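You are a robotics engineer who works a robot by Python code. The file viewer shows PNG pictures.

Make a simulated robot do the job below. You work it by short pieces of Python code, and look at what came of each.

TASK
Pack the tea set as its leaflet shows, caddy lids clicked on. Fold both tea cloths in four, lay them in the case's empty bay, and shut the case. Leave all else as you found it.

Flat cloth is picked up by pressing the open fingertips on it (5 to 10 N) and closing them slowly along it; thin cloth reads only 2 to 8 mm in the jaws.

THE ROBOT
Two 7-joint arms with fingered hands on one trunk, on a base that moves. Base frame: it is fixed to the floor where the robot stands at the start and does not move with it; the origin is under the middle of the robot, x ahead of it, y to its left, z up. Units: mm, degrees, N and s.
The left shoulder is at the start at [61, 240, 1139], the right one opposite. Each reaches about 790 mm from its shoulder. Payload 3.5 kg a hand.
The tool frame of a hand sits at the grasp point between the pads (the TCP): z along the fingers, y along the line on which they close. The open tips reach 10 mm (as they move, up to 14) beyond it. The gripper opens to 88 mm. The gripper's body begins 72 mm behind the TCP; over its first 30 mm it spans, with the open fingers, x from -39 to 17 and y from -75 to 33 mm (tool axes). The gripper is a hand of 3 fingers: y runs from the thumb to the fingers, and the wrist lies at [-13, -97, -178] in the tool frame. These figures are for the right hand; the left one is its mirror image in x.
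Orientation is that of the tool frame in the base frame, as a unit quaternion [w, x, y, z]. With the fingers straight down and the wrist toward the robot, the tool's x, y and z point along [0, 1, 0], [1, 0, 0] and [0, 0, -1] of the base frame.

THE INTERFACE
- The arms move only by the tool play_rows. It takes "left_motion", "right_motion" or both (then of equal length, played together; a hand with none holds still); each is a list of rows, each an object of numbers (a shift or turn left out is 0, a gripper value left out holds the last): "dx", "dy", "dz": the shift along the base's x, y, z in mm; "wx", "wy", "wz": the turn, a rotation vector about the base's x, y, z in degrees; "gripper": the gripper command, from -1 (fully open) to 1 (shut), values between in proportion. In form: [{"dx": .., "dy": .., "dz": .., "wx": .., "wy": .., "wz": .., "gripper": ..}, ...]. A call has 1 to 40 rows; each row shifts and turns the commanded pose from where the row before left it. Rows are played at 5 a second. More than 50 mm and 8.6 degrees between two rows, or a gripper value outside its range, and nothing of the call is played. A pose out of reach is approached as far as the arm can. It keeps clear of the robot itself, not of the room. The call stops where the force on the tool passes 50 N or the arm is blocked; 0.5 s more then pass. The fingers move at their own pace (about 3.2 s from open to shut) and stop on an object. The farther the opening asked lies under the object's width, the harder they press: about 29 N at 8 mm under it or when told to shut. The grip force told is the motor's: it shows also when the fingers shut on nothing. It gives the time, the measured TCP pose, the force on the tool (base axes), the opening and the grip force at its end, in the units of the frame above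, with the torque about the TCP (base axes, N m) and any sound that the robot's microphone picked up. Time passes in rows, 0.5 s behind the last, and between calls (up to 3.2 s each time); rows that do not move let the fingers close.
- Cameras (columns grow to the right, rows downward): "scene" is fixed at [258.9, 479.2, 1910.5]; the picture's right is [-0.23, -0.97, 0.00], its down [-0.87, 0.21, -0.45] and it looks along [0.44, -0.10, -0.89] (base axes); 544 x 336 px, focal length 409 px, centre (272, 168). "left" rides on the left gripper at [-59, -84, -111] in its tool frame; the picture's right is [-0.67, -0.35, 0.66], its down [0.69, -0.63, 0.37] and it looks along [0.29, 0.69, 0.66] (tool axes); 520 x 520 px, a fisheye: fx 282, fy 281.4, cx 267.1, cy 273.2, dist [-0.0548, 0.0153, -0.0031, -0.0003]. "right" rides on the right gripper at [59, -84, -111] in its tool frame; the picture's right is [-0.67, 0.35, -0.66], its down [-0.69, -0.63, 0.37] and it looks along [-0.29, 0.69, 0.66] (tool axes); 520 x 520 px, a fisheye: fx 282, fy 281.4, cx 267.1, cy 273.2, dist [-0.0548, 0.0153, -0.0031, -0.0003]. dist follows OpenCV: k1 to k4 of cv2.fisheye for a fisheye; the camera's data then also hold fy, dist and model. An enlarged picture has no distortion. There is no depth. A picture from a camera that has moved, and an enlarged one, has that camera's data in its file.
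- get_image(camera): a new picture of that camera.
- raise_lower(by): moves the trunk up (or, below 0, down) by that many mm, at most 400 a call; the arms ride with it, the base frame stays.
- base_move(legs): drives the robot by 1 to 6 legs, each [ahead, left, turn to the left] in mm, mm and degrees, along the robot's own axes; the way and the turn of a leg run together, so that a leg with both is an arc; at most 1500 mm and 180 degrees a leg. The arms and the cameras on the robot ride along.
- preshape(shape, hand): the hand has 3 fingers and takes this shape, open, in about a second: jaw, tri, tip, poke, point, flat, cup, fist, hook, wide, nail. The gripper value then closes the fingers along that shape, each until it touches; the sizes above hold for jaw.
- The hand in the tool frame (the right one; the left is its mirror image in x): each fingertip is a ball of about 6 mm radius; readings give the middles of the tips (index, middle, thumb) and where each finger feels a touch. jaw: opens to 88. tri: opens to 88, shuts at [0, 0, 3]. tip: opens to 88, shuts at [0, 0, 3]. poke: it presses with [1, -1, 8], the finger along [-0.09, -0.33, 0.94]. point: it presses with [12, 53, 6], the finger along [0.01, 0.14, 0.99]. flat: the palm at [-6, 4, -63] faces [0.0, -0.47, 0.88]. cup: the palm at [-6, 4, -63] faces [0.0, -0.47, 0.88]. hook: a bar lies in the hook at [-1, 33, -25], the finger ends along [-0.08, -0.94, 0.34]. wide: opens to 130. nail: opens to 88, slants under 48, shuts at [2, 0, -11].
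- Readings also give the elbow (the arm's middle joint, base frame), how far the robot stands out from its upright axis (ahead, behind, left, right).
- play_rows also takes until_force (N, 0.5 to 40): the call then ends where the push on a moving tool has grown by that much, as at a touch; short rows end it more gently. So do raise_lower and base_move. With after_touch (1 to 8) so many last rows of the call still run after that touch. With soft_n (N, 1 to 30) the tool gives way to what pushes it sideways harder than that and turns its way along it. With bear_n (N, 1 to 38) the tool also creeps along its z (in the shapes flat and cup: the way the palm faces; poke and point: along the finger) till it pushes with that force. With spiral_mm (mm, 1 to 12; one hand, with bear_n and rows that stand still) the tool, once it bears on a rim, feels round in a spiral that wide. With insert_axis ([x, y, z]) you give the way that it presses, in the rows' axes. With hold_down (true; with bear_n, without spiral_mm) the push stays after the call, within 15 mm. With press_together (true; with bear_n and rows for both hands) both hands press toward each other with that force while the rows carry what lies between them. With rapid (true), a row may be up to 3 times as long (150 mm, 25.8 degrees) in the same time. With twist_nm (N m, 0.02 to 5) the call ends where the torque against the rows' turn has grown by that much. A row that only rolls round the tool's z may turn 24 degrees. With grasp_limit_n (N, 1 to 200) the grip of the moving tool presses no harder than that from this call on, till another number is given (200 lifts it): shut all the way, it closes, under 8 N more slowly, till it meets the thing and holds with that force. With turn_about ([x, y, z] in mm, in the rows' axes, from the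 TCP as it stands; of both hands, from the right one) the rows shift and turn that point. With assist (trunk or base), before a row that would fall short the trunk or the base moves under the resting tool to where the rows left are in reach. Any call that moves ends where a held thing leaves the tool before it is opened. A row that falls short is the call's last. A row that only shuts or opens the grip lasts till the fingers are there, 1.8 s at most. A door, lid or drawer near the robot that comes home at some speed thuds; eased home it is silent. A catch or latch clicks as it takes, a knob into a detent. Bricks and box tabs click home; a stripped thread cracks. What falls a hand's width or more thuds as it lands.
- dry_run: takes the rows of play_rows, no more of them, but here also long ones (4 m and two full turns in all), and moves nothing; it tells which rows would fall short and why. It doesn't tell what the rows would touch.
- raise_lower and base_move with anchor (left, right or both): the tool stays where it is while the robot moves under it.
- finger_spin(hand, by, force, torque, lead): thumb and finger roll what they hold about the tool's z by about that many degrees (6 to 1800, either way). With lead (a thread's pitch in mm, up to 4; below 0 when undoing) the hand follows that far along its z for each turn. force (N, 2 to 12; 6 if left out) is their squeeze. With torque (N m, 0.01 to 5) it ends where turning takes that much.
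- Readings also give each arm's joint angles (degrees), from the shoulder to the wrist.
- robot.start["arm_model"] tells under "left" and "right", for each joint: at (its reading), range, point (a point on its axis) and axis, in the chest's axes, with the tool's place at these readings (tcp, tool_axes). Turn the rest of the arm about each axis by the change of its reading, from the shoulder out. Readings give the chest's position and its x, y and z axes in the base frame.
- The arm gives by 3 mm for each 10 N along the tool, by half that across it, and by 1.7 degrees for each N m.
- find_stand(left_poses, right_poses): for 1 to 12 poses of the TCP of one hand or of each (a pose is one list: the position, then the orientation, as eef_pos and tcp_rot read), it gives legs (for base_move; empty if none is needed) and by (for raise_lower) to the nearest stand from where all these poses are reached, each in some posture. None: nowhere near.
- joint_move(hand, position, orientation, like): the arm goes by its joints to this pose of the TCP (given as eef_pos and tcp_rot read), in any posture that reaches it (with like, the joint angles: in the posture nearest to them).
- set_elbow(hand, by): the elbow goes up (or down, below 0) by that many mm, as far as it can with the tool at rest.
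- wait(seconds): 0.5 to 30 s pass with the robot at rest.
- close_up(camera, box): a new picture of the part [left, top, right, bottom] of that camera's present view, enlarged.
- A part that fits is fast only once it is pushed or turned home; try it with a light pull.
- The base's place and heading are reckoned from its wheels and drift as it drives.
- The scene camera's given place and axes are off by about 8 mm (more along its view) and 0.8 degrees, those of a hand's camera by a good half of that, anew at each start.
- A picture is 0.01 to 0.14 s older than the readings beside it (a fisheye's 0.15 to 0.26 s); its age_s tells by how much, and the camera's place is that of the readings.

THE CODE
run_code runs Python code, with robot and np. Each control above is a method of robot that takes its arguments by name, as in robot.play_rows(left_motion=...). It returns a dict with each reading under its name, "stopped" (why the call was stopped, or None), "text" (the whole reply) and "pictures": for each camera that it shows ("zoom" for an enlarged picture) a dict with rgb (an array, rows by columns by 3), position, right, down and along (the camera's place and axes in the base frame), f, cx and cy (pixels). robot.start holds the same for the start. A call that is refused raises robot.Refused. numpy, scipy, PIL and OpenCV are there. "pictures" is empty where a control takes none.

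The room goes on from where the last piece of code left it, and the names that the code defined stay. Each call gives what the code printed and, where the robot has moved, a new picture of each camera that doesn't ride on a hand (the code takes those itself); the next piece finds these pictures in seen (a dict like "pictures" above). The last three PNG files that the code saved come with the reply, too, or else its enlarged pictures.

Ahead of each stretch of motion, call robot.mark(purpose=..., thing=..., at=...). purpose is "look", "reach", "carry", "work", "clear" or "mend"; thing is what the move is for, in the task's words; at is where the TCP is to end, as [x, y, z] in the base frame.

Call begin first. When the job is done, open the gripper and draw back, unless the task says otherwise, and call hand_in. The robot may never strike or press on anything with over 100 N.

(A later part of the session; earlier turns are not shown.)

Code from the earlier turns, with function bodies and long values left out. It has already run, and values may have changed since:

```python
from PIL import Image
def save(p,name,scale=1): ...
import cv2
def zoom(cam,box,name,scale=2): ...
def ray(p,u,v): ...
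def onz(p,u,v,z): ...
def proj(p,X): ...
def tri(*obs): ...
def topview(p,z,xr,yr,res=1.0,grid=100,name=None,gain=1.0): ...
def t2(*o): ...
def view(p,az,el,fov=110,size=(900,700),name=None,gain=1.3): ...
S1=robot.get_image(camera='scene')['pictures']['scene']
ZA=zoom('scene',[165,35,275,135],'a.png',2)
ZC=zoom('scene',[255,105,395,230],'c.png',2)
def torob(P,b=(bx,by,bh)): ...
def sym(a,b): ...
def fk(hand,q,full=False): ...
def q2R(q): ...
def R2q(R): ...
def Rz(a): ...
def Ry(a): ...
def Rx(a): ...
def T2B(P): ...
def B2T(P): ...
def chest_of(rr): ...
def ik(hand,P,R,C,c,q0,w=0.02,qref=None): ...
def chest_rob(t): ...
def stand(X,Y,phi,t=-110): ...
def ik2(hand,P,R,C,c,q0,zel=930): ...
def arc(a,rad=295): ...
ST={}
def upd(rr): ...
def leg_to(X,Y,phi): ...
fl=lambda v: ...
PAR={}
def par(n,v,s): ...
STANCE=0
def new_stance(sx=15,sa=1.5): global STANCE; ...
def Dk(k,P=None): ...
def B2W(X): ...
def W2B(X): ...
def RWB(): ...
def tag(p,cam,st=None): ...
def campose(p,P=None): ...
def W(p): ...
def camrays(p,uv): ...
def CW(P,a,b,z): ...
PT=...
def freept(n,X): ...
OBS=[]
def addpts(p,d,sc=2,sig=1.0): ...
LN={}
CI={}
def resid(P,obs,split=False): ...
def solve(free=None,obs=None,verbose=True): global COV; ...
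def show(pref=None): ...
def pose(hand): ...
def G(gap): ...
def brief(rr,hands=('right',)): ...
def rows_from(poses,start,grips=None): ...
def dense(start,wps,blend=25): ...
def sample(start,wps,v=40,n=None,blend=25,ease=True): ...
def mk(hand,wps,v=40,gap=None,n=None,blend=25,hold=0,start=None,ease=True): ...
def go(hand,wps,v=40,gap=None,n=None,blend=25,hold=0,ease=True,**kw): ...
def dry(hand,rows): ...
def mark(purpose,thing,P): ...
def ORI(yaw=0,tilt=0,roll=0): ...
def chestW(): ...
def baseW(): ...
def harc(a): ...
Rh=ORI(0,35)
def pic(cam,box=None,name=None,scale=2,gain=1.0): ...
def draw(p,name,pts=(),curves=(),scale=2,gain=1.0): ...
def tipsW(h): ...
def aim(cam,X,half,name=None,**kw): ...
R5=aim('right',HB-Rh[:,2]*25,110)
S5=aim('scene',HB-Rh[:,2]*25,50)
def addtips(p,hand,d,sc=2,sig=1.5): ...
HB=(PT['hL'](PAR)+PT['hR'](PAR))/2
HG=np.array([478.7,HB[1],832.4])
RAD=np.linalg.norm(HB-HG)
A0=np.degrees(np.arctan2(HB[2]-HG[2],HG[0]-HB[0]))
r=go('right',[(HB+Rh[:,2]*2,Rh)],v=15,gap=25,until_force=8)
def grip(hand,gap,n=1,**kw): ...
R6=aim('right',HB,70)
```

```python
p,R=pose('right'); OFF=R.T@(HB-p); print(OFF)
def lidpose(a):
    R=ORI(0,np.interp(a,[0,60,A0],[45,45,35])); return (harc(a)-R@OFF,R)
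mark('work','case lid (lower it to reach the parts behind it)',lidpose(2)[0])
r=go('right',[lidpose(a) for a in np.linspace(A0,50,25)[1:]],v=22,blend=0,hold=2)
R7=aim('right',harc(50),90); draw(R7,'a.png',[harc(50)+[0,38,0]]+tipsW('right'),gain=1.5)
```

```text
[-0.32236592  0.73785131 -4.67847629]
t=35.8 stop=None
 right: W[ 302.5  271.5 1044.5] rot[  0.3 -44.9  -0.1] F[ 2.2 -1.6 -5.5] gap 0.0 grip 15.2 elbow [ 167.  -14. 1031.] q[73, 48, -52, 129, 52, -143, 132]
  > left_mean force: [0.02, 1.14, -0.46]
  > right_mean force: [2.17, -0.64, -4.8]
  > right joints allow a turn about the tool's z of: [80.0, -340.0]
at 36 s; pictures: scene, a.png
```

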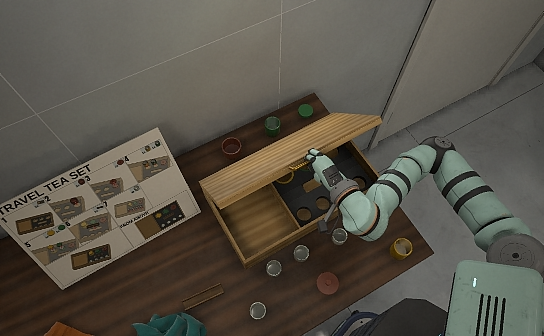

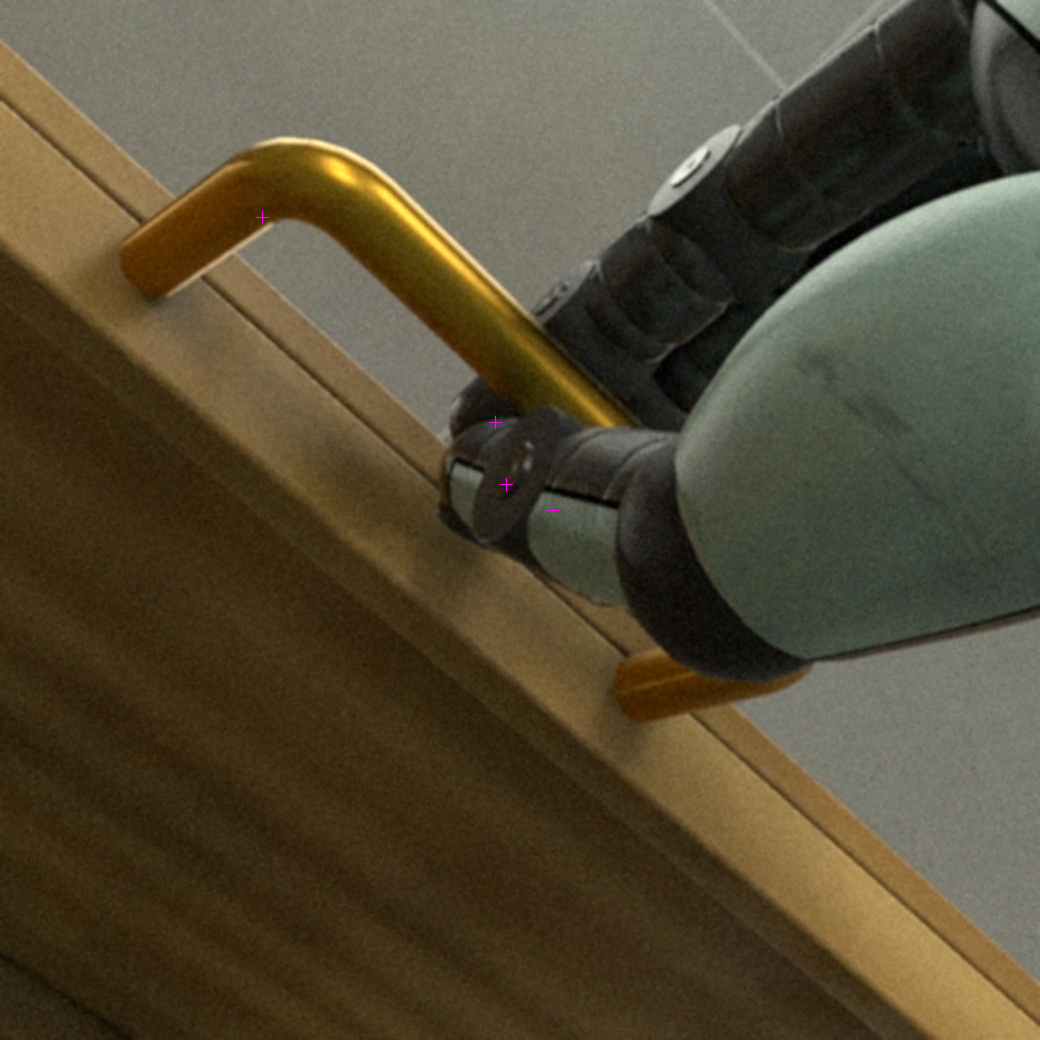

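```python
r=go('right',[lidpose(a) for a in np.linspace(50,9,20)[1:]],v=20,blend=0,hold=2)
R8=aim('right',harc(9),130); draw(R8,'a.png',[harc(9)+[0,38,0],PT['c_LF'](PAR),PT['c_RF'](PAR)]+tipsW('right'),gain=1.5)
S8=pic('scene',[200,80,350,175],'b.png',gain=1.3)
```

```text
t=39.0 stop=None
 right: W[206.2 271.  870.7] rot[ -0.3 -45.3  -0. ] F[-1.3 -1.  -3. ] gap 0.6 grip 6.4 elbow [ 80. -18. 884.] q[45, 34, -67, 129, 13, -142, 134]
  > left_mean force: [1.39, 0.6, -0.62]
  > right_mean force: [-0.98, -1.89, -2.76]
  > right_touch: [-, -, [-0.1, -7.4, -16.4]]
  > right joints allow a turn about the tool's z of: [70.0, -150.0]
at 39 s; pictures: scene, a.png, b.png
```

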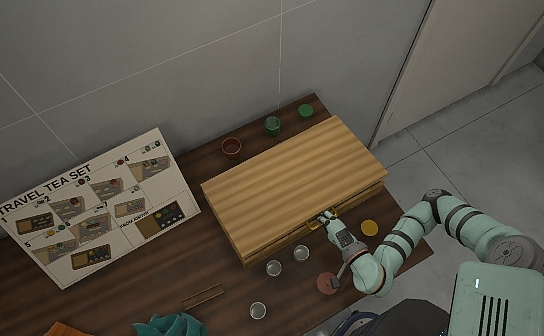

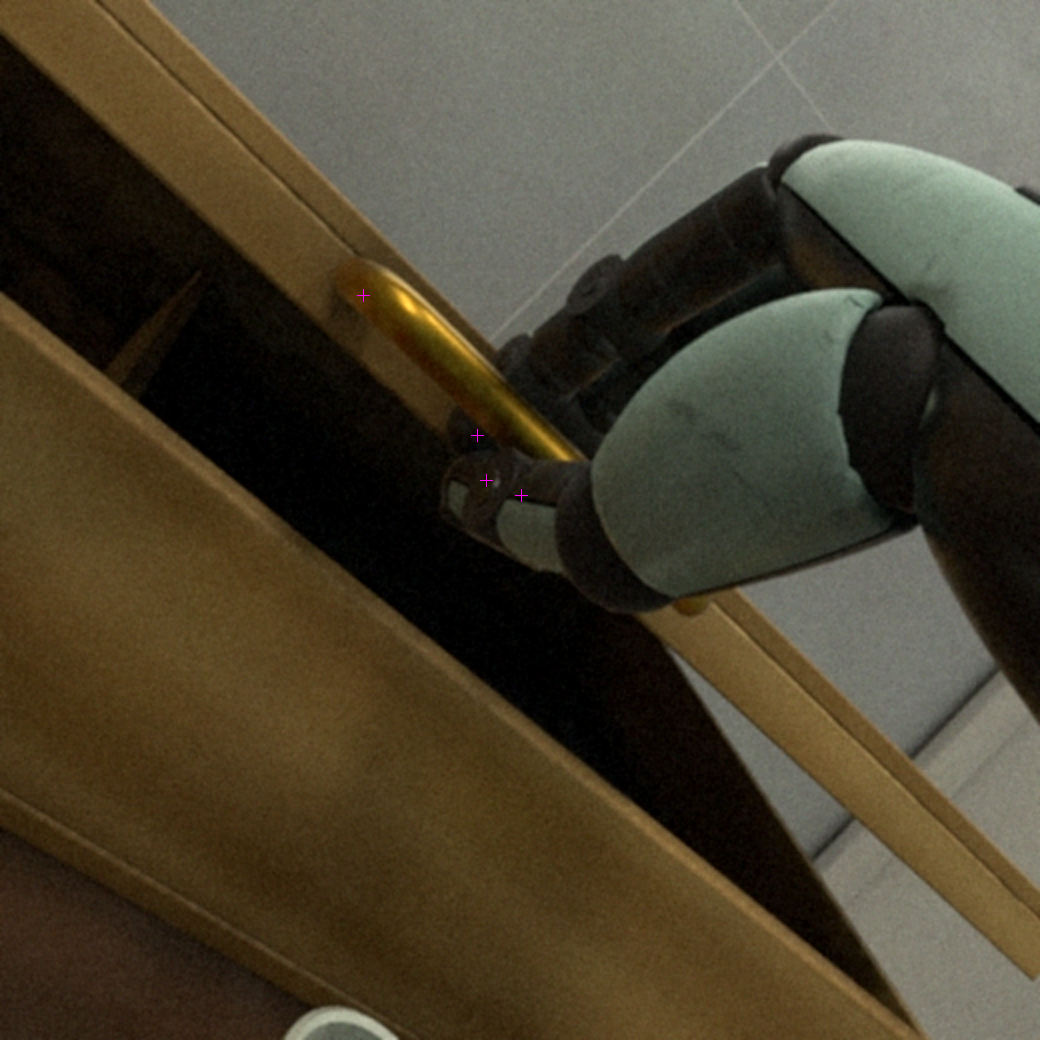

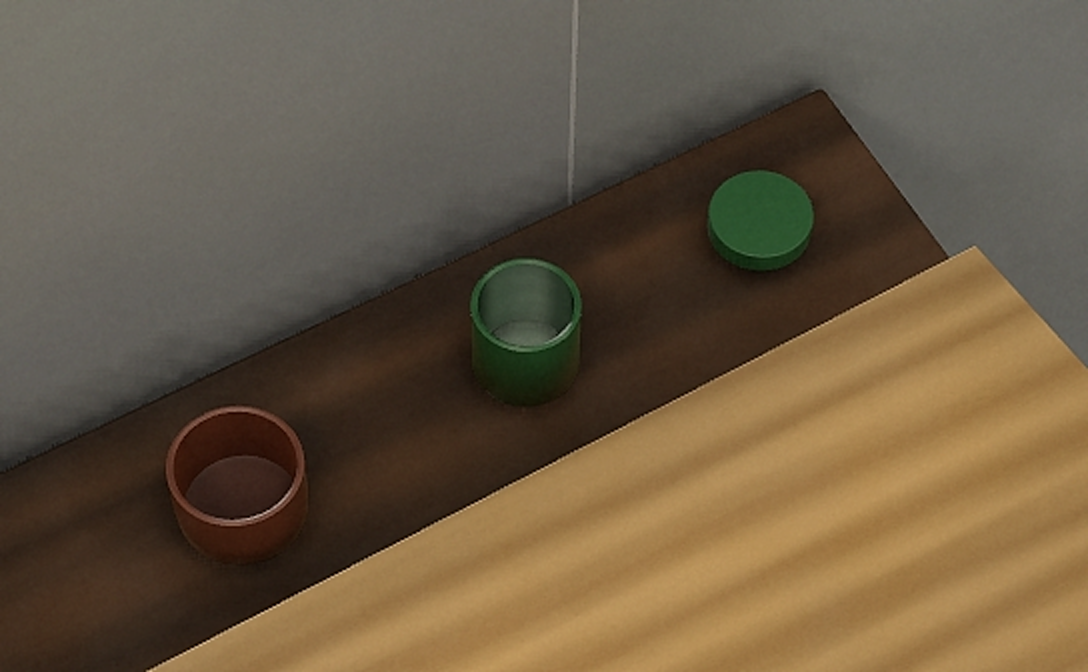

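```python
brief(robot.set_elbow(hand='right',by=70))
p,R=pose('right')
r=go('right',[(np.array([202,271,836.]),ORI(0,40))],v=7,until_force=9,hold=2)
R9=aim('right',harc(3),130); draw(R9,'a.png',[PT['c_LF'](PAR),PT['c_RF'](PAR)]+tipsW('right'),gain=1.5)
S9=pic('scene',[230,170,400,275]); draw(S9,'b.png',[PT[n](PAR) for n in ('c_LF','c_RF','b_LF','b_RF')],gain=1.3)
```

```text
t=40.1 stop=None
 right: W[206.3 271.1 871. ] rot[ -0.2 -45.4  -0.1] F[-1.8 -1.7 -2.6] gap 0.0 grip 2.9 elbow [122.  -7. 930.] q[56, 38, -78, 130, 40, -162, 163]
  > right_touch: [-, -, [0.6, -5.7, -16.2]]
  > right hand out of reach, approached as far as the arm can: row 1
t=42.6 stop=None
 right: W[202.2 270.7 836. ] rot[  0.2 -39.7  -0. ] F[ 0.  -0.8 -2.5] gap 0.0 grip 2.7 elbow [109. -14. 914.] q[52, 38, -76, 128, 32, -151, 155]
  > left_mean force: [0.05, 1.2, 0.56]
  > right_mean force: [-0.43, -1.06, -2.57]
  > right_touch: [-, -, [-0.4, -6.8, -16.0]]
  > right joints allow a turn about the tool's z of: [70.0, -130.0]
at 43 s; pictures: scene, a.png, b.png
```

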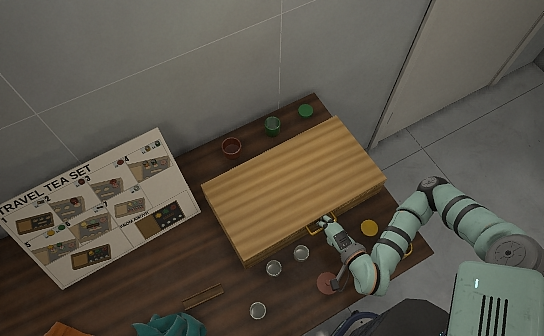

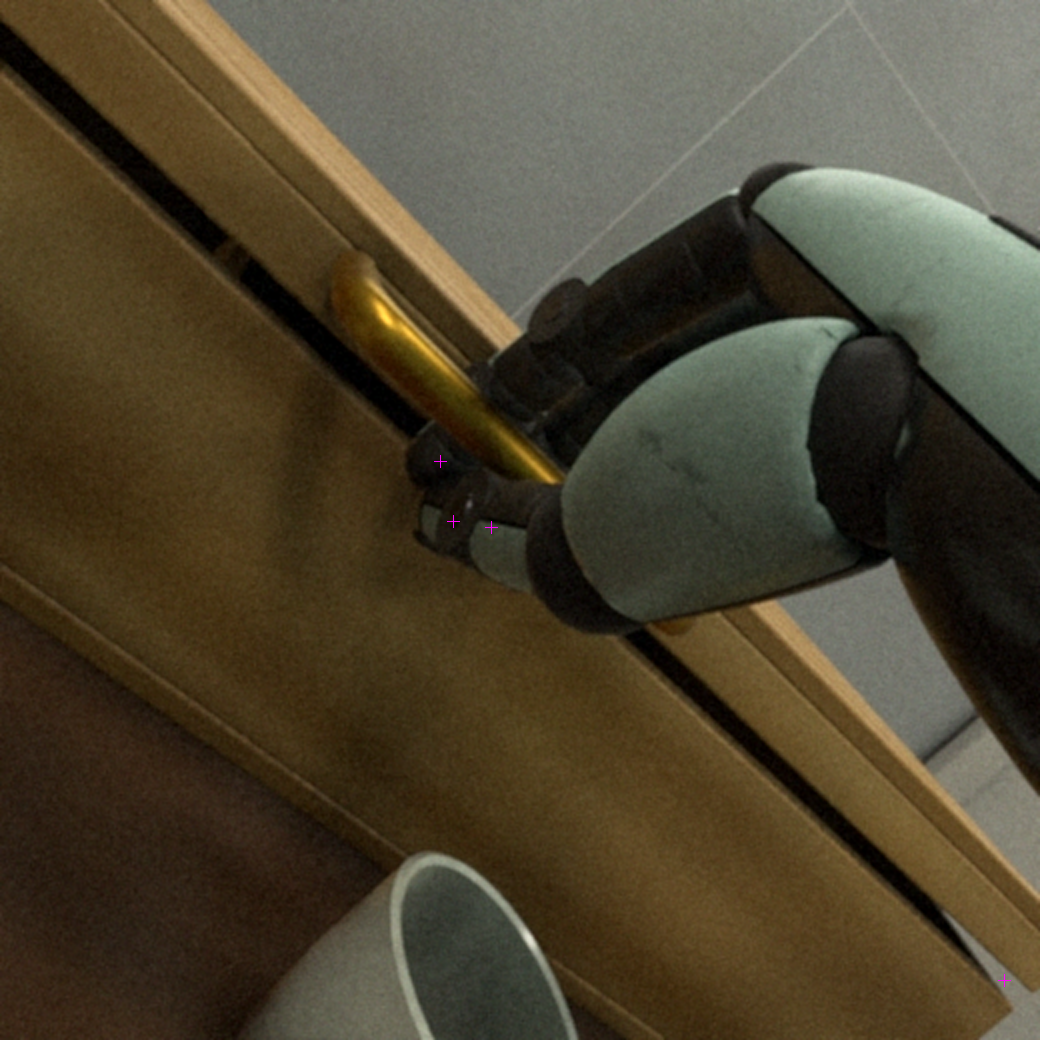

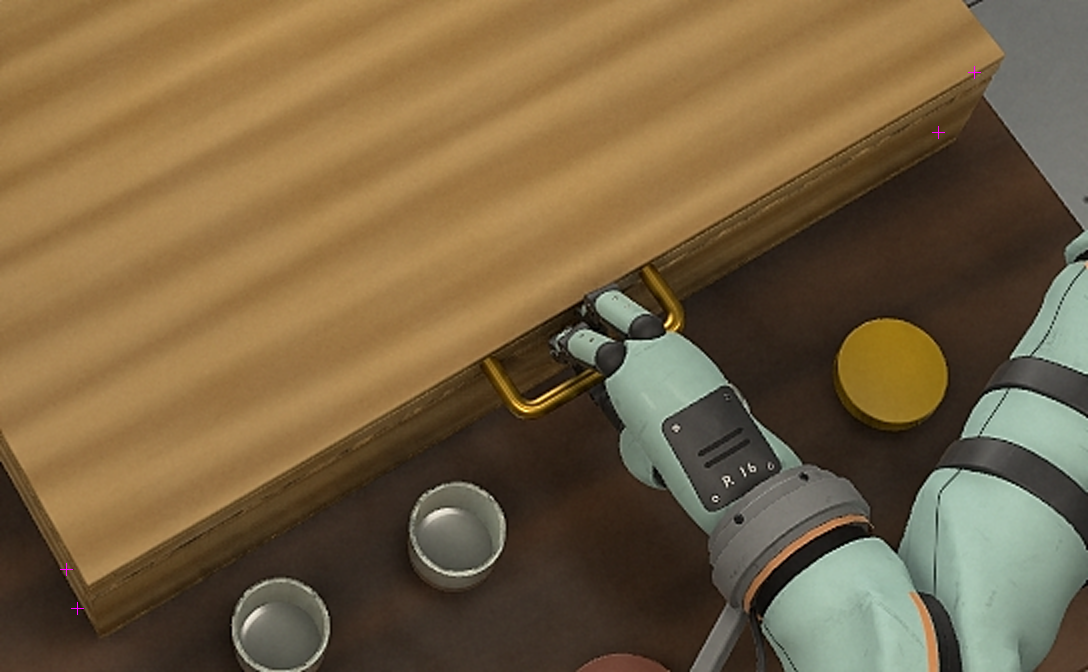

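```python
R=ORI(0,40)
go('right',[(np.array([194,271,834.]),R)],v=5,n=3,hold=1)
mark('clear',"case lid's handle",[200,271,930])
p0=np.array([191.5,271,834.])
rows=mk('right',[(p0,R)],n=2,gap=19,hold=3,ease=False)
rows+=mk('right',[(p0-R[:,2]*20,R),(np.array([182,271,880.]),ORI(0,32)),(np.array([270,240,935.]),ORI(0,15))],v=25,blend=10,start=(p0,R))
brief(robot.play_rows(right_motion=rows))
w=W(S8); zt=PAR['zt']
for n,uv,h in [('glid',(760,213),13),('gcad',(526,305),52),('pot',(235,465),42)]: print(n,onz(w,uv[0]/2,uv[1]/2,zt+h).round(1))
print('table back',[onz(w,u/2,v/2,zt).round(1) for u,v in [(822,90),(0,472),(946,256)]])
```

```text
t=43.9 stop=None
 right: W[196.  270.1 833.4] rot[ -0.1 -40.   -0.2] F[ 2.9 -3.8 -0.4] gap 0.0 grip 14.8 elbow [ 95. -16. 899.] q[49, 36, -74, 128, 27, -149, 150]
  > right_touch: [[11.4, 3.6, -10.6], -, [-0.5, -3.0, -5.6]]
  > right joints allow a turn about the tool's z of: [70.0, -130.0]
t=47.2 stop=None
 right: W[268.3 241.3 935.9] rot[  0.2 -14.9  -0.1] F[-0.  -0.2 -1.9] gap 20.6 grip 0.0 elbow [ 84.  30. 880.] q[46, 23, -21, 128, 59, -152, 110]
  > right joints allow a turn about the tool's z of: [50.0, -330.0]
glid [571.5  86.9 777.1]
gcad [560.1 218.8 816.1]
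pot [557.2 365.6 806.1]
table back [array([624.1,  18.1, 764.1]), array([629.2, 451.4, 764.1]), array([515. ,  18.6, 764.1])]
at 47 s; pictures: scene
```

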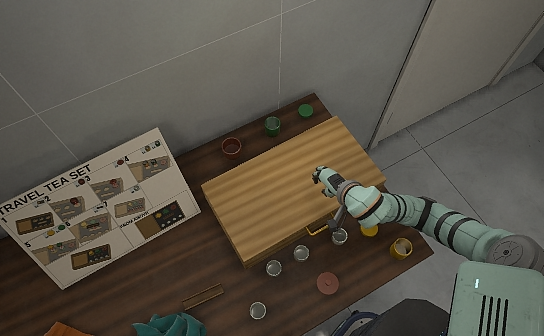

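```python
from scipy.ndimage import map_coordinates,gaussian_filter
def circ(c,r,a0=0,a1=360,n=60):
    a=np.radians(np.linspace(a0,a1,n)); return np.array(c)+r*np.stack([np.cos(a),np.sin(a),0*a],1)
def find_edges(p,X,T,srch=4,thr=3.0,sm=0.8,near=0.0,feat=None):
    w=W(p); uv=proj(w,X); t=proj(w,X+T*0.2)-uv; t/=np.linalg.norm(t,axis=1)[:,None]; nr=np.stack([t[:,1],-t[:,0]],1)
    im=np.asarray(p['rgb']).astype(float)
    if feat is not None: im=feat(im)[...,None]
    im=gaussian_filter(im,(sm,sm,0)); H,Wd=im.shape[:2]; s=np.arange(-srch-1,srch+1.01,0.25); out=[];idx=[]
    for i in range(len(X)):
        if not(srch+3<uv[i,0]<Wd-srch-4 and srch+3<uv[i,1]<H-srch-4): continue
        pr=0
        for k in (-1.5,0,1.5):
            q=uv[i]+k*t[i]+s[:,None]*nr[i]
            pr=pr+np.stack([map_coordinates(im[...,c],[q[:,1],q[:,0]],order=1) for c in range(im.shape[2])],1)/3
        g=np.linalg.norm(pr[4:]-pr[:-4],axis=1); ss=s[2:-2]; gw=g*np.exp(-near*(ss/srch)**2); j=int(np.argmax(gw))
        if j<2 or j>len(g)-3 or g[j]<thr: continue
        lo=j;hi=j
        while lo>0 and g[lo-1]>0.7*g[j] and j-lo<6: lo-=1
        while hi<len(g)-1 and g[hi+1]>0.7*g[j] and hi-j<6: hi+=1
        ww=g[lo:hi+1]-0.7*g[j]+1e-6; out.append(uv[i]+nr[i]*(ww@ss[lo:hi+1]/ww.sum())); idx.append(i)
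    return np.array(out).reshape(-1,2),idx
def drop(p,name): OBS[:]=[o for o in OBS if not(o[0] is p and o[2]==name)]
def addobs(p,kind,name,uv,sig=0.7):
    if len(uv)<3: return
    ry=camrays(p,uv); s=np.linalg.norm(camrays(p,uv[:1]+.7)-ry[:1])*sig
    OBS.append((p,kind,name,ry,max(s,0.0005)*np.sqrt(len(uv)/4))); p.setdefault('found',{})[name]=uv
def fitci(p,name,a0=0,a1=360,rel=True,n=48,sig=0.7,**kw):
    c,rad=CI[name](PAR); o=campose(p)[0]; az=np.degrees(np.arctan2(c[1]-o[1],c[0]-o[0])) if rel else 0
    X=circ(c,rad,az+a0,az+a1,n); T=np.cross([0,0,1],X-c)/rad; uv,_=find_edges(p,X,T,**kw); drop(p,name); addobs(p,'ci',name,uv,sig)
def fitln(p,name,t0=0.03,t1=0.97,n=30,sig=0.7,**kw):
    a,b=LN[name](PAR); X=a+np.linspace(t0,t1,n)[:,None]*(b-a); T=np.tile((b-a)/np.linalg.norm(b-a),(n,1))
    uv,_=find_edges(p,X,T,**kw); drop(p,name); addobs(p,'ln',name,uv,sig)
def overlay(p,name,extra=(),pts=(),gain=1.4,scale=2):
    cur=[circ(*CI[n](PAR)) if n in CI else np.linspace(*LN[n](PAR),30) for n in list(p.get('found',{}))+list(extra)]
    draw(p,name,pts,cur,scale,gain); im=np.array(Image.open(name))
    for uv in p.get('found',{}).values():
        for u,v in uv: cv2.circle(im,(int(round((u+.5)*scale-.5)),int(round((v+.5)*scale-.5))),1,(255,0,0),-1)
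    Image.fromarray(im).save(name)
def item(n,x,y,kind):
    par(n+'x',x,50);par(n+'y',y,50)
    CI[n]=lambda P,n=n,k=kind:(np.array([P[n+'x'],P[n+'y'],P['zt']+P[k+'H']]),P[k+'R'])
    CI[n+'_b']=lambda P,n=n,k=kind:(np.array([P[n+'x'],P[n+'y'],P['zt']]),P[k+'R'])
for k,R_,H_ in [('lid',25,13),('cad',25,52),('pot',30,42),('cup',21,36),('pl',31,4)]: par(k+'R',R_,10);par(k+'H',H_,15)
item('glid',571.5,87,'lid');item('gcad',560,219,'cad');item('pot1',557,365.6,'pot')
Sa=aim('scene',[571,87,770],16);Sb=aim('scene',[560,219,790],20);Sc=aim('scene',[557,366,785],20)
for it in range(2):
    fitci(Sa,'glid',-100,100,srch=14);fitci(Sa,'glid_b',120,240,srch=14)
    fitci(Sb,'gcad',-95,95,srch=8,near=0.5);fitci(Sb,'gcad_b',120,240,srch=12,thr=1.5)
    fitci(Sc,'pot1',-95,95,srch=8,near=0.5)
    solve(['glidx','glidy','gcadx','gcady','pot1x','pot1y','lidR','lidH','cadR','cadH','potR'])
show(('glid','gcad','pot','lid','cad'))
overlay(Sa,'a.png');overlay(Sb,'b.png');overlay(Sc,'c.png',['pot1_b'])
print('table corner',onz(W(S1),434,253,PAR['zt']), onz(W(S1),300,334,PAR['zt']))
```

```text
rms 0.31
rms 0.31
lidR=24.51±0.62  lidH=10.03±2.43  cadR=24.24±0.66  cadH=49.12±2.69  potR=29.96±0.58  potH=42.00±0.00  glidx=572.41±0.74  glidy=85.57±0.63  gcadx=562.02±0.80  gcady=217.89±0.56  pot1x=557.00±0.99  pot1y=365.70±0.53
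table corner [ -9.49664163  21.36997086 764.11230339] [ -3.32717277 458.74968305 764.11230339]
at 47 s; pictures: a.png, b.png, c.png
```

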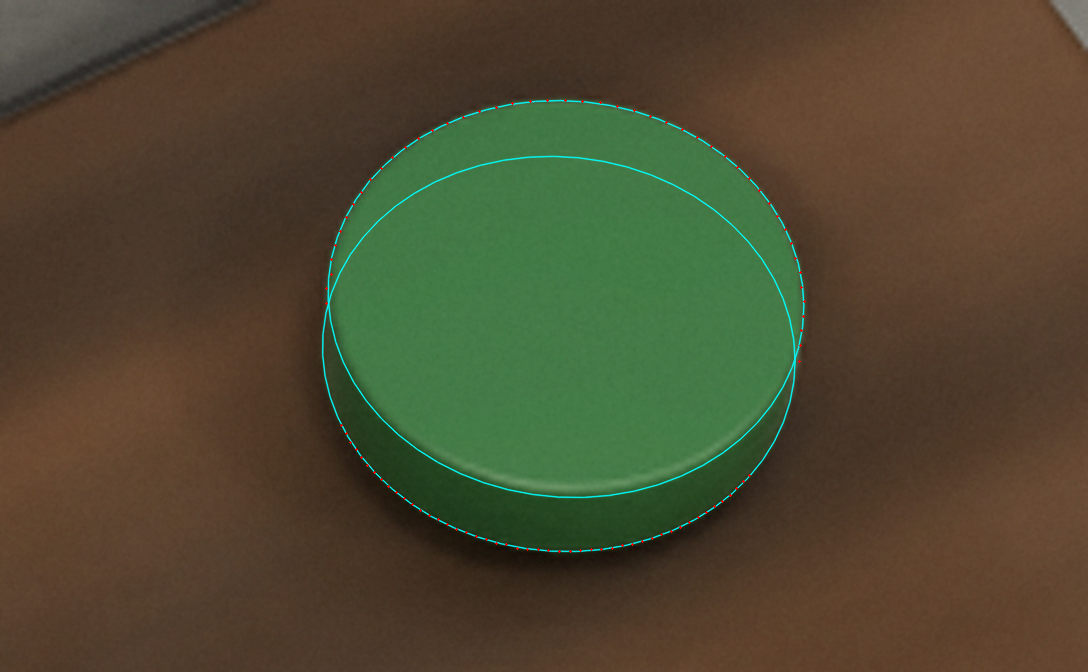

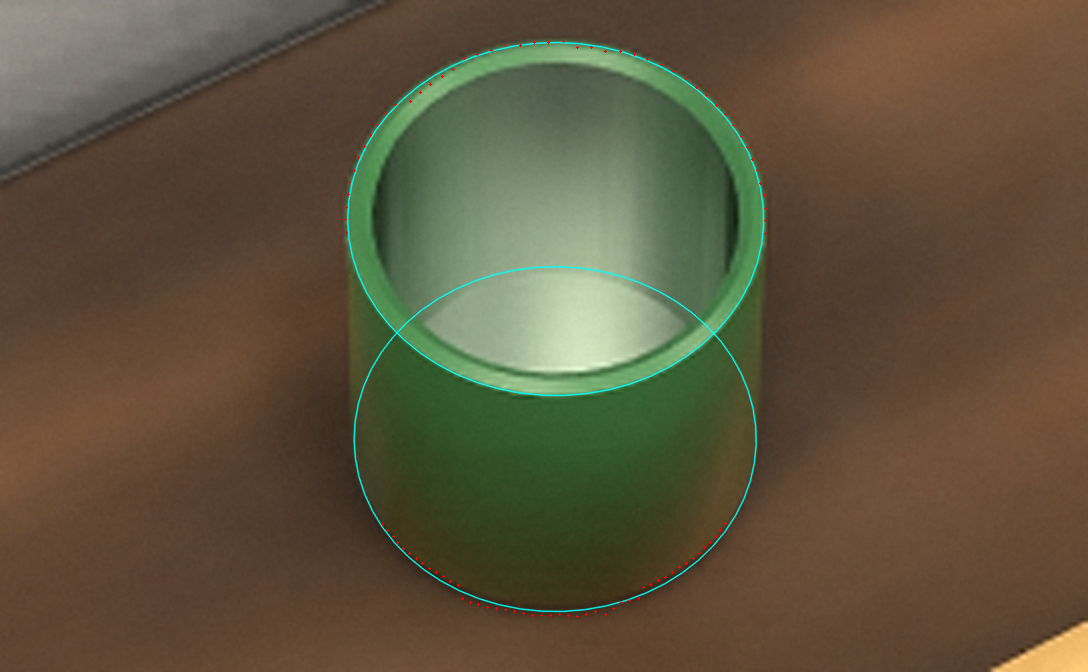

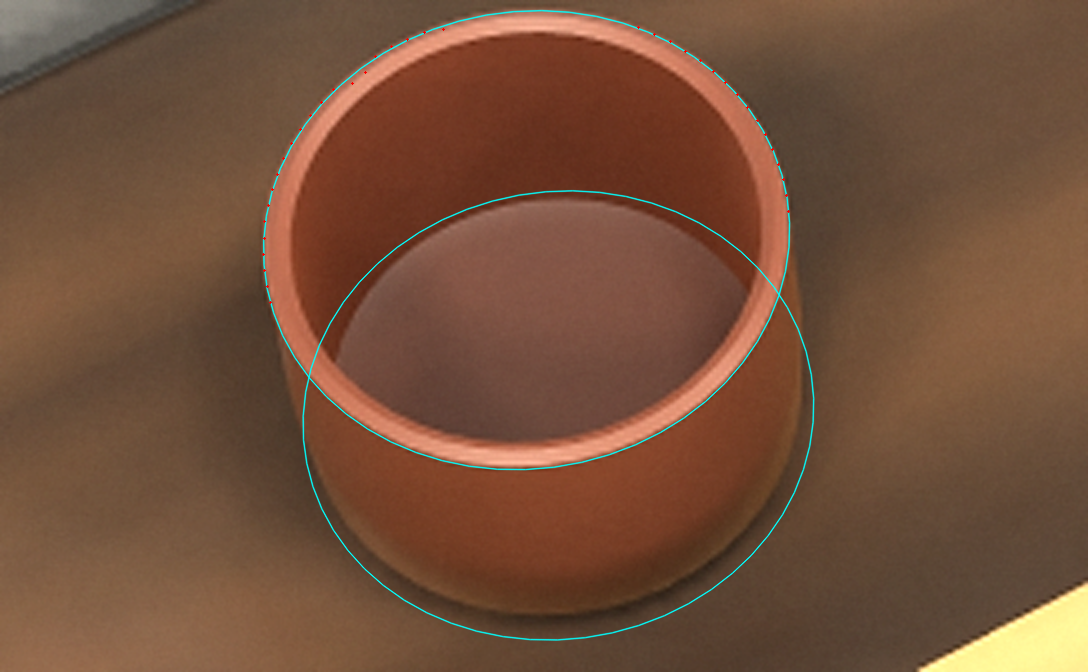

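```python
w=W(S1); zt=PAR['zt']
for n,uv,h in [('ycad',(404,246),50),('ylid',(369.5,227.5),10),('cup1',(340,235),34),('cup2',(302,252),34),('cup3',(274,267),34),('cup4',(258,310),34),('plid',(328,283),5),('scoopR',(222,289),12),('scoopL',(183,305),12)]: print(n,onz(w,*uv,zt+h).round(1))
w=W(ZC)
for n,uv in dict(yel=(311,356),grn=(432,294),pot=(560,229),c1=(418,568),c2=(520,512),c3=(620,458),c4=(717,406)).items(): print(n,onz(w,uv[0]/2,uv[1]/2,PAR['zf']).round(1))
def chest_rob(t):
    ts=[-110,-40,0,100,200]
    return Ry(np.interp(t,ts,[18,11.4,8.5,4,2])), np.array([np.interp(t,ts,[68,30.3,18,3,-5]),0,np.interp(t,ts,[1021,1101.6,1143,1243,1343])])
def test(X,Y,phi,t,poses,hand='right',zel=930,q0=None):
    Cc,cc=stand(X,Y,phi,t); sg=1 if hand=='right' else -1
    print('stand',X,Y,phi,t,(Cc@[44,-235*sg,20]+cc).round())
    for name,P,R in poses:
        q,e,a,el=ik2(hand,P,R,Cc,cc,q0 or [60,55,-35*sg,90,55*sg,-90*sg,70*sg],zel); print('  ',name,q.round().astype(int).tolist(),round(e,1),el.round())
fetch=[('glid',(572,86,770),ORI(0)),('gcad',(562,218,795),ORI(0)),('pot',(557,366,790),ORI(15)),('d1',(290,600,770),ORI(30)),('d2',(90,590,790),ORI(60))]
lidp=[(a,np.array([470-280*np.cos(np.radians(a)),271,832+280*np.sin(np.radians(a))]),ORI(0,tl)) for a,tl in [(2,35),(25,35),(50,35),(80,35),(108,35)]]
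test(-278,300,35,-110,fetch); test(-278,300,35,100,lidp); test(-278,300,35,200,lidp)
```

```text
ycad [ 44.5 103.3 814.1]
ylid [139.6 138.8 774.1]
cup1 [158.7 231.8 798.1]
cup2 [170.3 348.6 798.1]
cup3 [172.8 435.3 798.1]
cup4 [ 97.9 525.6 798.1]
plid [ 68.5 326.4 769.1]
scoopR [195.2 582.7 776.1]
scoopL [209.3 690.1 776.1]
yel [416.1 268.8 780.9]
grn [415.8 188.6 780.9]
pot [415.1 101.5 780.9]
c1 [277.8 282.7 780.9]
c2 [277.8 217.4 780.9]
c3 [277.4 152.  780.9]
c4 [276.8  87.3 780.9]
stand -278 300 35 -110 [ -48.  174. 1026.]
   glid [36, 73, -1, 62, 74, -72, 42] 0.0 [196.   5. 930.]
   gcad [52, 72, -22, 72, 73, -80, 65] 0.0 [226.  47. 950.]
   pot [69, 58, -32, 63, 69, -78, 57] 0.0 [252. 140. 940.]
   d1 [85, 42, -64, 93, 70, -97, 104] 0.0 [246. 255. 948.]
   d2 [91, 38, -73, 122, 73, -100, 110] 0.0 [242. 283. 969.]
stand -278 300 35 100 [-104.  135. 1260.]
   2 [0, 41, -50, 117, -16, -106, 131] 0.0 [ -1. -21. 998.]
   25 [6, 49, -43, 135, 4, -120, 126] 0.0 [  45.  -29. 1029.]
   50 [15, 55, -24, 137, 25, -120, 115] 0.0 [  94.  -20. 1065.]
   80 [28, 58, -14, 115, 31, -99, 95] 0.0 [ 140.    5. 1105.]
   108 [43, 55, -20, 79, 22, -69, 79] 0.0 [ 175.   61. 1131.]
stand -278 300 35 200 [-111.  130. 1361.]
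   2 [2, 34, -56, 92, -25, -96, 143] 0.0 [ -12.   12. 1079.]
   25 [4, 44, -50, 115, -11, -106, 132] 0.0 [  21.  -20. 1110.]
   50 [13, 55, -42, 124, 9, -108, 126] 0.0 [  84.  -27. 1164.]
   80 [25, 60, -32, 106, 17, -87, 109] 0.0 [ 128.   -6. 1205.]
   108 [41, 52, -34, 68, 9, -57, 93] 0.0 [ 163.   67. 1216.]
at 47 s; pictures: none, as the robot has not moved
```

```python
def leg_to(X,Y,phi):
    b=baseW(); d=Rz(-b[2])@np.array([X-b[0],Y-b[1],0]); w=phi-b[2]; a=np.radians(w)
    if abs(a)<1e-4: return [float(d[0]),float(d[1]),float(w)]
    V=np.array([[np.sin(a),-(1-np.cos(a))],[1-np.cos(a),np.sin(a)]])/a
    v=np.linalg.solve(V,d[:2]); return [float(v[0]),float(v[1]),float(w)]
mark('reach','pot',[557,366,790])
r=go('right',[([430,115,990],ORI(-5))],v=40,gap=76)
if B2W(r['right_elbow'])[2]>960:
    lg=leg_to(-280,300,35); print(lg)
    r=brief(robot.base_move(legs=[lg]),('left','right')); new_stance(3,0.4); print(baseW())
```

```text
t=49.6 stop=None
 right: W[429.9 114.7 989.8] rot[-0.3  0.  -4.9] F[-1.2 -1.3 -1.1] gap 75.0 grip 0.2 elbow [150. -17. 985.] q[62, 40, -3, 89, 71, -132, 80]
  > right joints allow a turn about the tool's z of: [100.0, -110.0]
[17.202931917484666, 48.118469712670546, 17.906885941365946]
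t=51.4 stop=None
 left: W[-151.   800.8 1115. ] rot[ 0.  -0.1 34.7] F[-0.2 -0.1 -1.2] gap 87.6 grip 0.1 elbow [-497.  797. 1174.] q[5, 102, 45, 126, 129, -104, 78]
 right: W[431.1 387.7 989.9] rot[-0.3 -0.  12.7] F[-0.9 -0.2 -1.1] gap 75.0 grip 0.1 elbow [204. 177. 985.] q[62, 40, -3, 89, 71, -132, 80]
[-279.35801207  297.93260214   34.99311406]
at 51 s; pictures: scene
```

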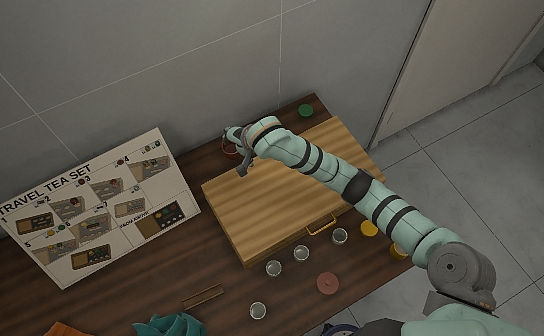

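```python
r=brief(robot.raise_lower(by=-70))
Ra=aim('right',[557,366,790],45); Rb=aim('right',[565,150,790],75)
overlay(Ra,'a.png',['pot1','pot1_b'],gain=1.8); overlay(Rb,'b.png',['gcad','glid','gcad_b','glid_b'],gain=1.8)
pic('scene',[280,230,460,336],'c.png',gain=1.5);
```

```text
t=52.8 stop=None
 right: W[430.6 385.4 921.6] rot[-0.4 -0.2 12.7] F[-0.6 -0.2 -2.6] gap 75.0 grip 0.1 elbow [241. 139. 932.] q[66, 55, -11, 98, 87, -133, 93]
at 53 s; pictures: scene, a.png, b.png, c.png
```

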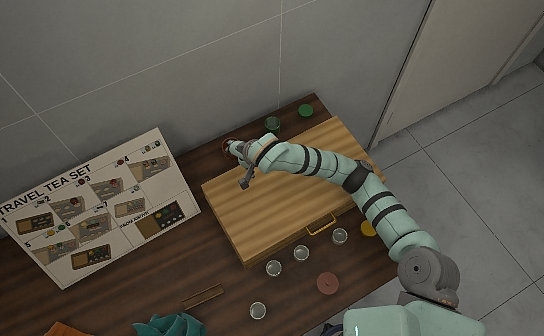

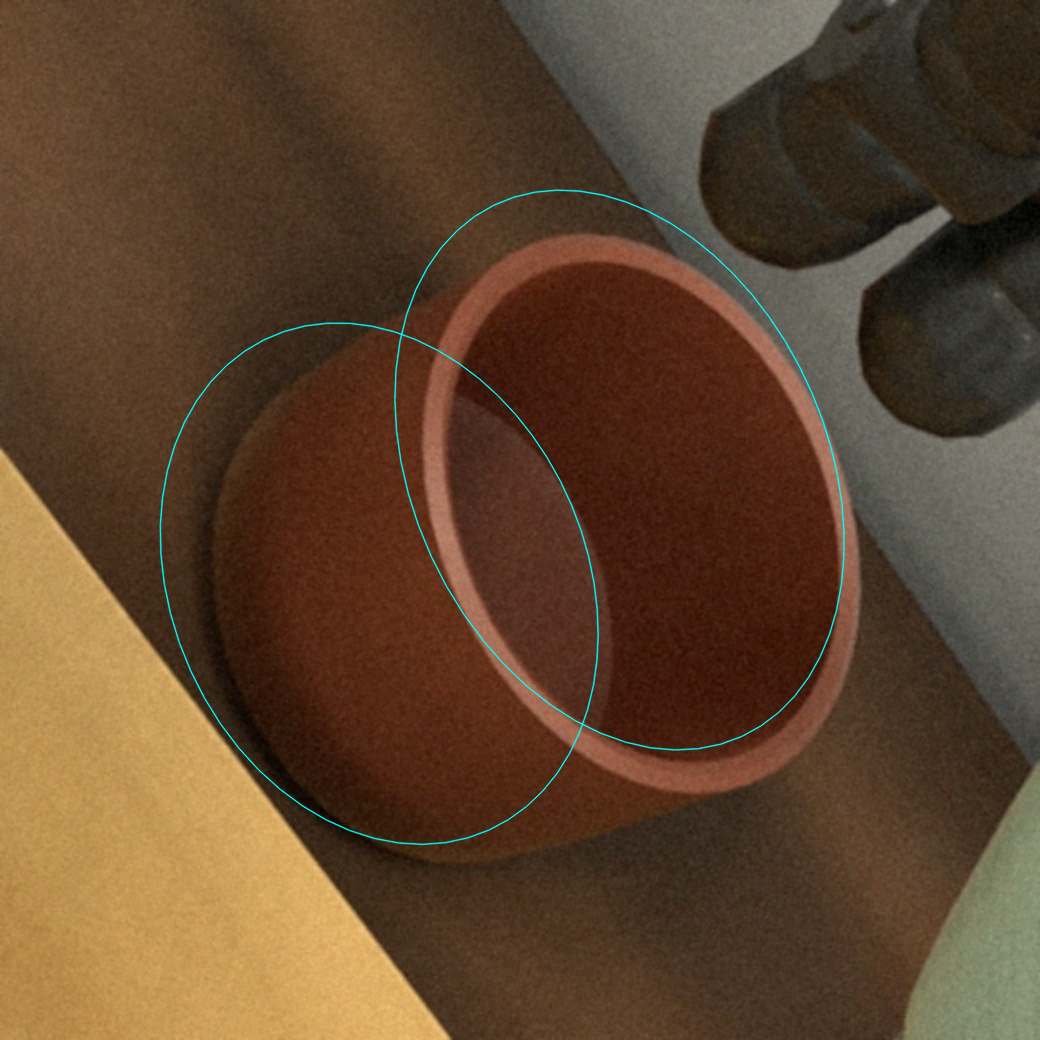

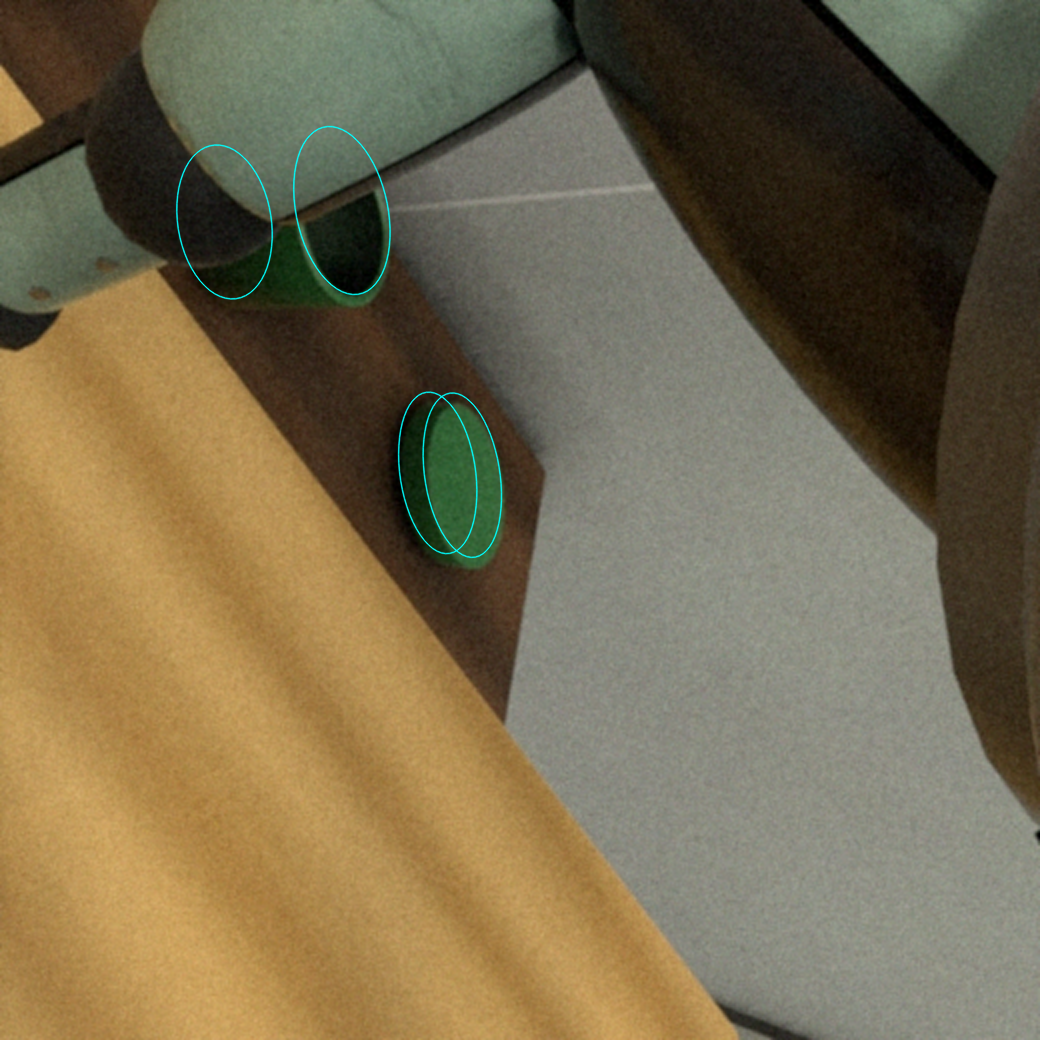

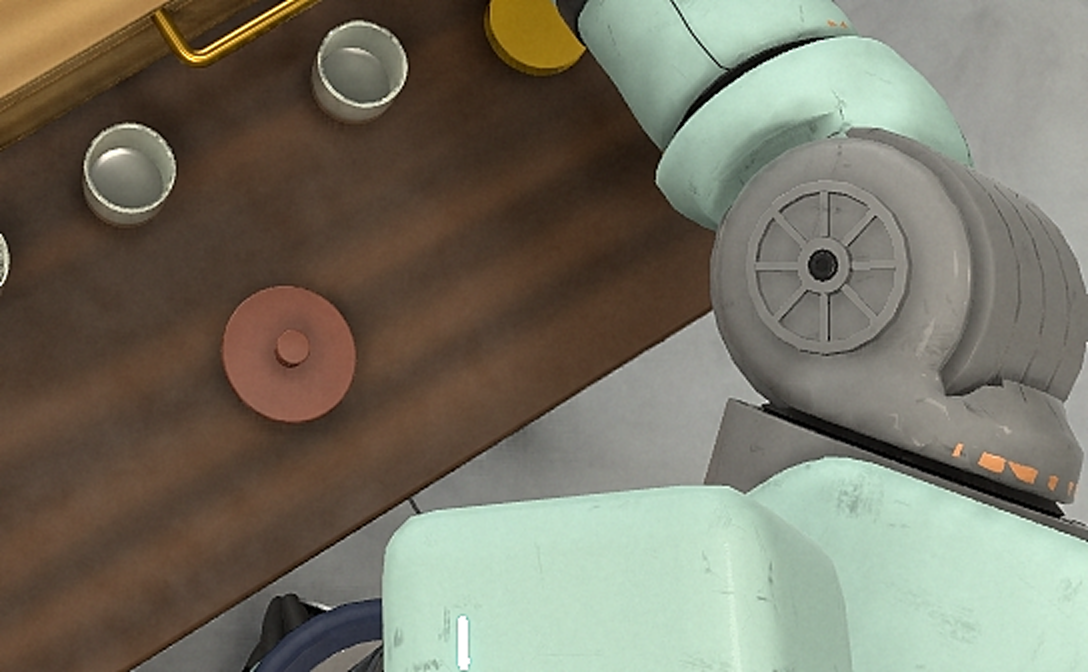

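```python
_fe=find_edges
def find_edges(p,X,T,shift=(0,0),**kw):
    q=dict(p); q['cx']=p['cx']+shift[0]; q['cy']=p['cy']+shift[1]; return _fe(q,X,T,**kw)
for n,v,s in [('tx0',-9,30),('ty0',21,30),('ta',-0.5,3),('tD',635,30)]: par(n,v,s)
def TW(P,a,b): return np.r_[Rz(P['ta'])[:2,:2]@[a,b]+[P['tx0'],P['ty0']],P['zt']]
LN['t_back']=lambda P:(TW(P,P['tD'],0),TW(P,P['tD'],500)); LN['t_right']=lambda P:(TW(P,0,0),TW(P,P['tD'],0)); LN['t_front']=lambda P:(TW(P,0,0),TW(P,0,1300))
PT['t_RB']=lambda P:TW(P,P['tD'],0); PT['t_RF']=lambda P:TW(P,0,0)
addpts(S8,dict(t_RB=(822,89)),sig=1.5); addpts(Rb,dict(t_RB=(545,471)),sig=1.5)
St=pic('scene',[380,215,450,265]); draw(St,'c.png',[PT['t_RF'](PAR)])
addtips(Ra,'right',{0:(792,180),1:(951,347)},sig=3)
fitci(Ra,'pot1',-100,100,srch=6,shift=(11,22),near=0.5)
fitci(Rb,'glid',-100,100,srch=4,shift=(1,5))
solve()
for it in range(2):
    fitci(Ra,'pot1',-100,100,srch=4,near=0.5); fitci(Rb,'glid',-100,100,srch=3); fitln(Ra,'t_back',0.55,0.85,n=60,srch=8); fitln(Rb,'t_back',0.02,0.25,srch=5);fitln(Rb,'t_right',0.8,0.98,srch=5)
    fitln(S8,'t_back',0.02,0.85,srch=4); fitln(S8,'t_right',0.85,0.98,srch=4)
    solve()
show(('right','scene','D','z','t','pot','lid','glid','gcad','cad'))
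overlay(Ra,'a.png',gain=1.8); overlay(Rb,'b.png',['gcad'],gain=1.8)
```

```text
rms 0.33
rms 0.56
rms 0.5
scenetx=-2.14±4.63  scenerx=-0.42±0.27  scenety=-0.62±5.14  scenery=0.53±0.24  scenetz=12.02±4.00  scenerz=0.40±0.32  righttx=1.20±0.64  rightrx=0.34±0.16  rightty=-1.75±0.59  rightry=-0.09±0.18  righttz=-1.46±1.39  rightrz=-0.13±0.17  zr=831.59±2.76  tw=8.00±3.00  zt=760.07±2.27  zf=781.55±3.59  D1x=10.23±3.31  D1y=19.98±3.34  D1a=2.21±0.34  lidR=23.83±0.31  lidH=16.28±0.70  cadR=24.30±0.66  cadH=49.26±2.70  potR=30.04±0.29  potH=45.42±1.61  glidx=572.31±3.87  glidy=83.93±2.96  gcadx=562.93±3.91  gcady=216.07±2.92  pot1x=555.39±3.90  pot1y=364.91±3.07  D2x=10.22±3.76  D2y=21.41±3.53  D2a=2.46±0.36  tx0=-8.07±21.32  ty0=18.08±3.92  ta=-0.30±0.38  tD=635.96±21.32
at 53 s; pictures: c.png, a.png, b.png
```

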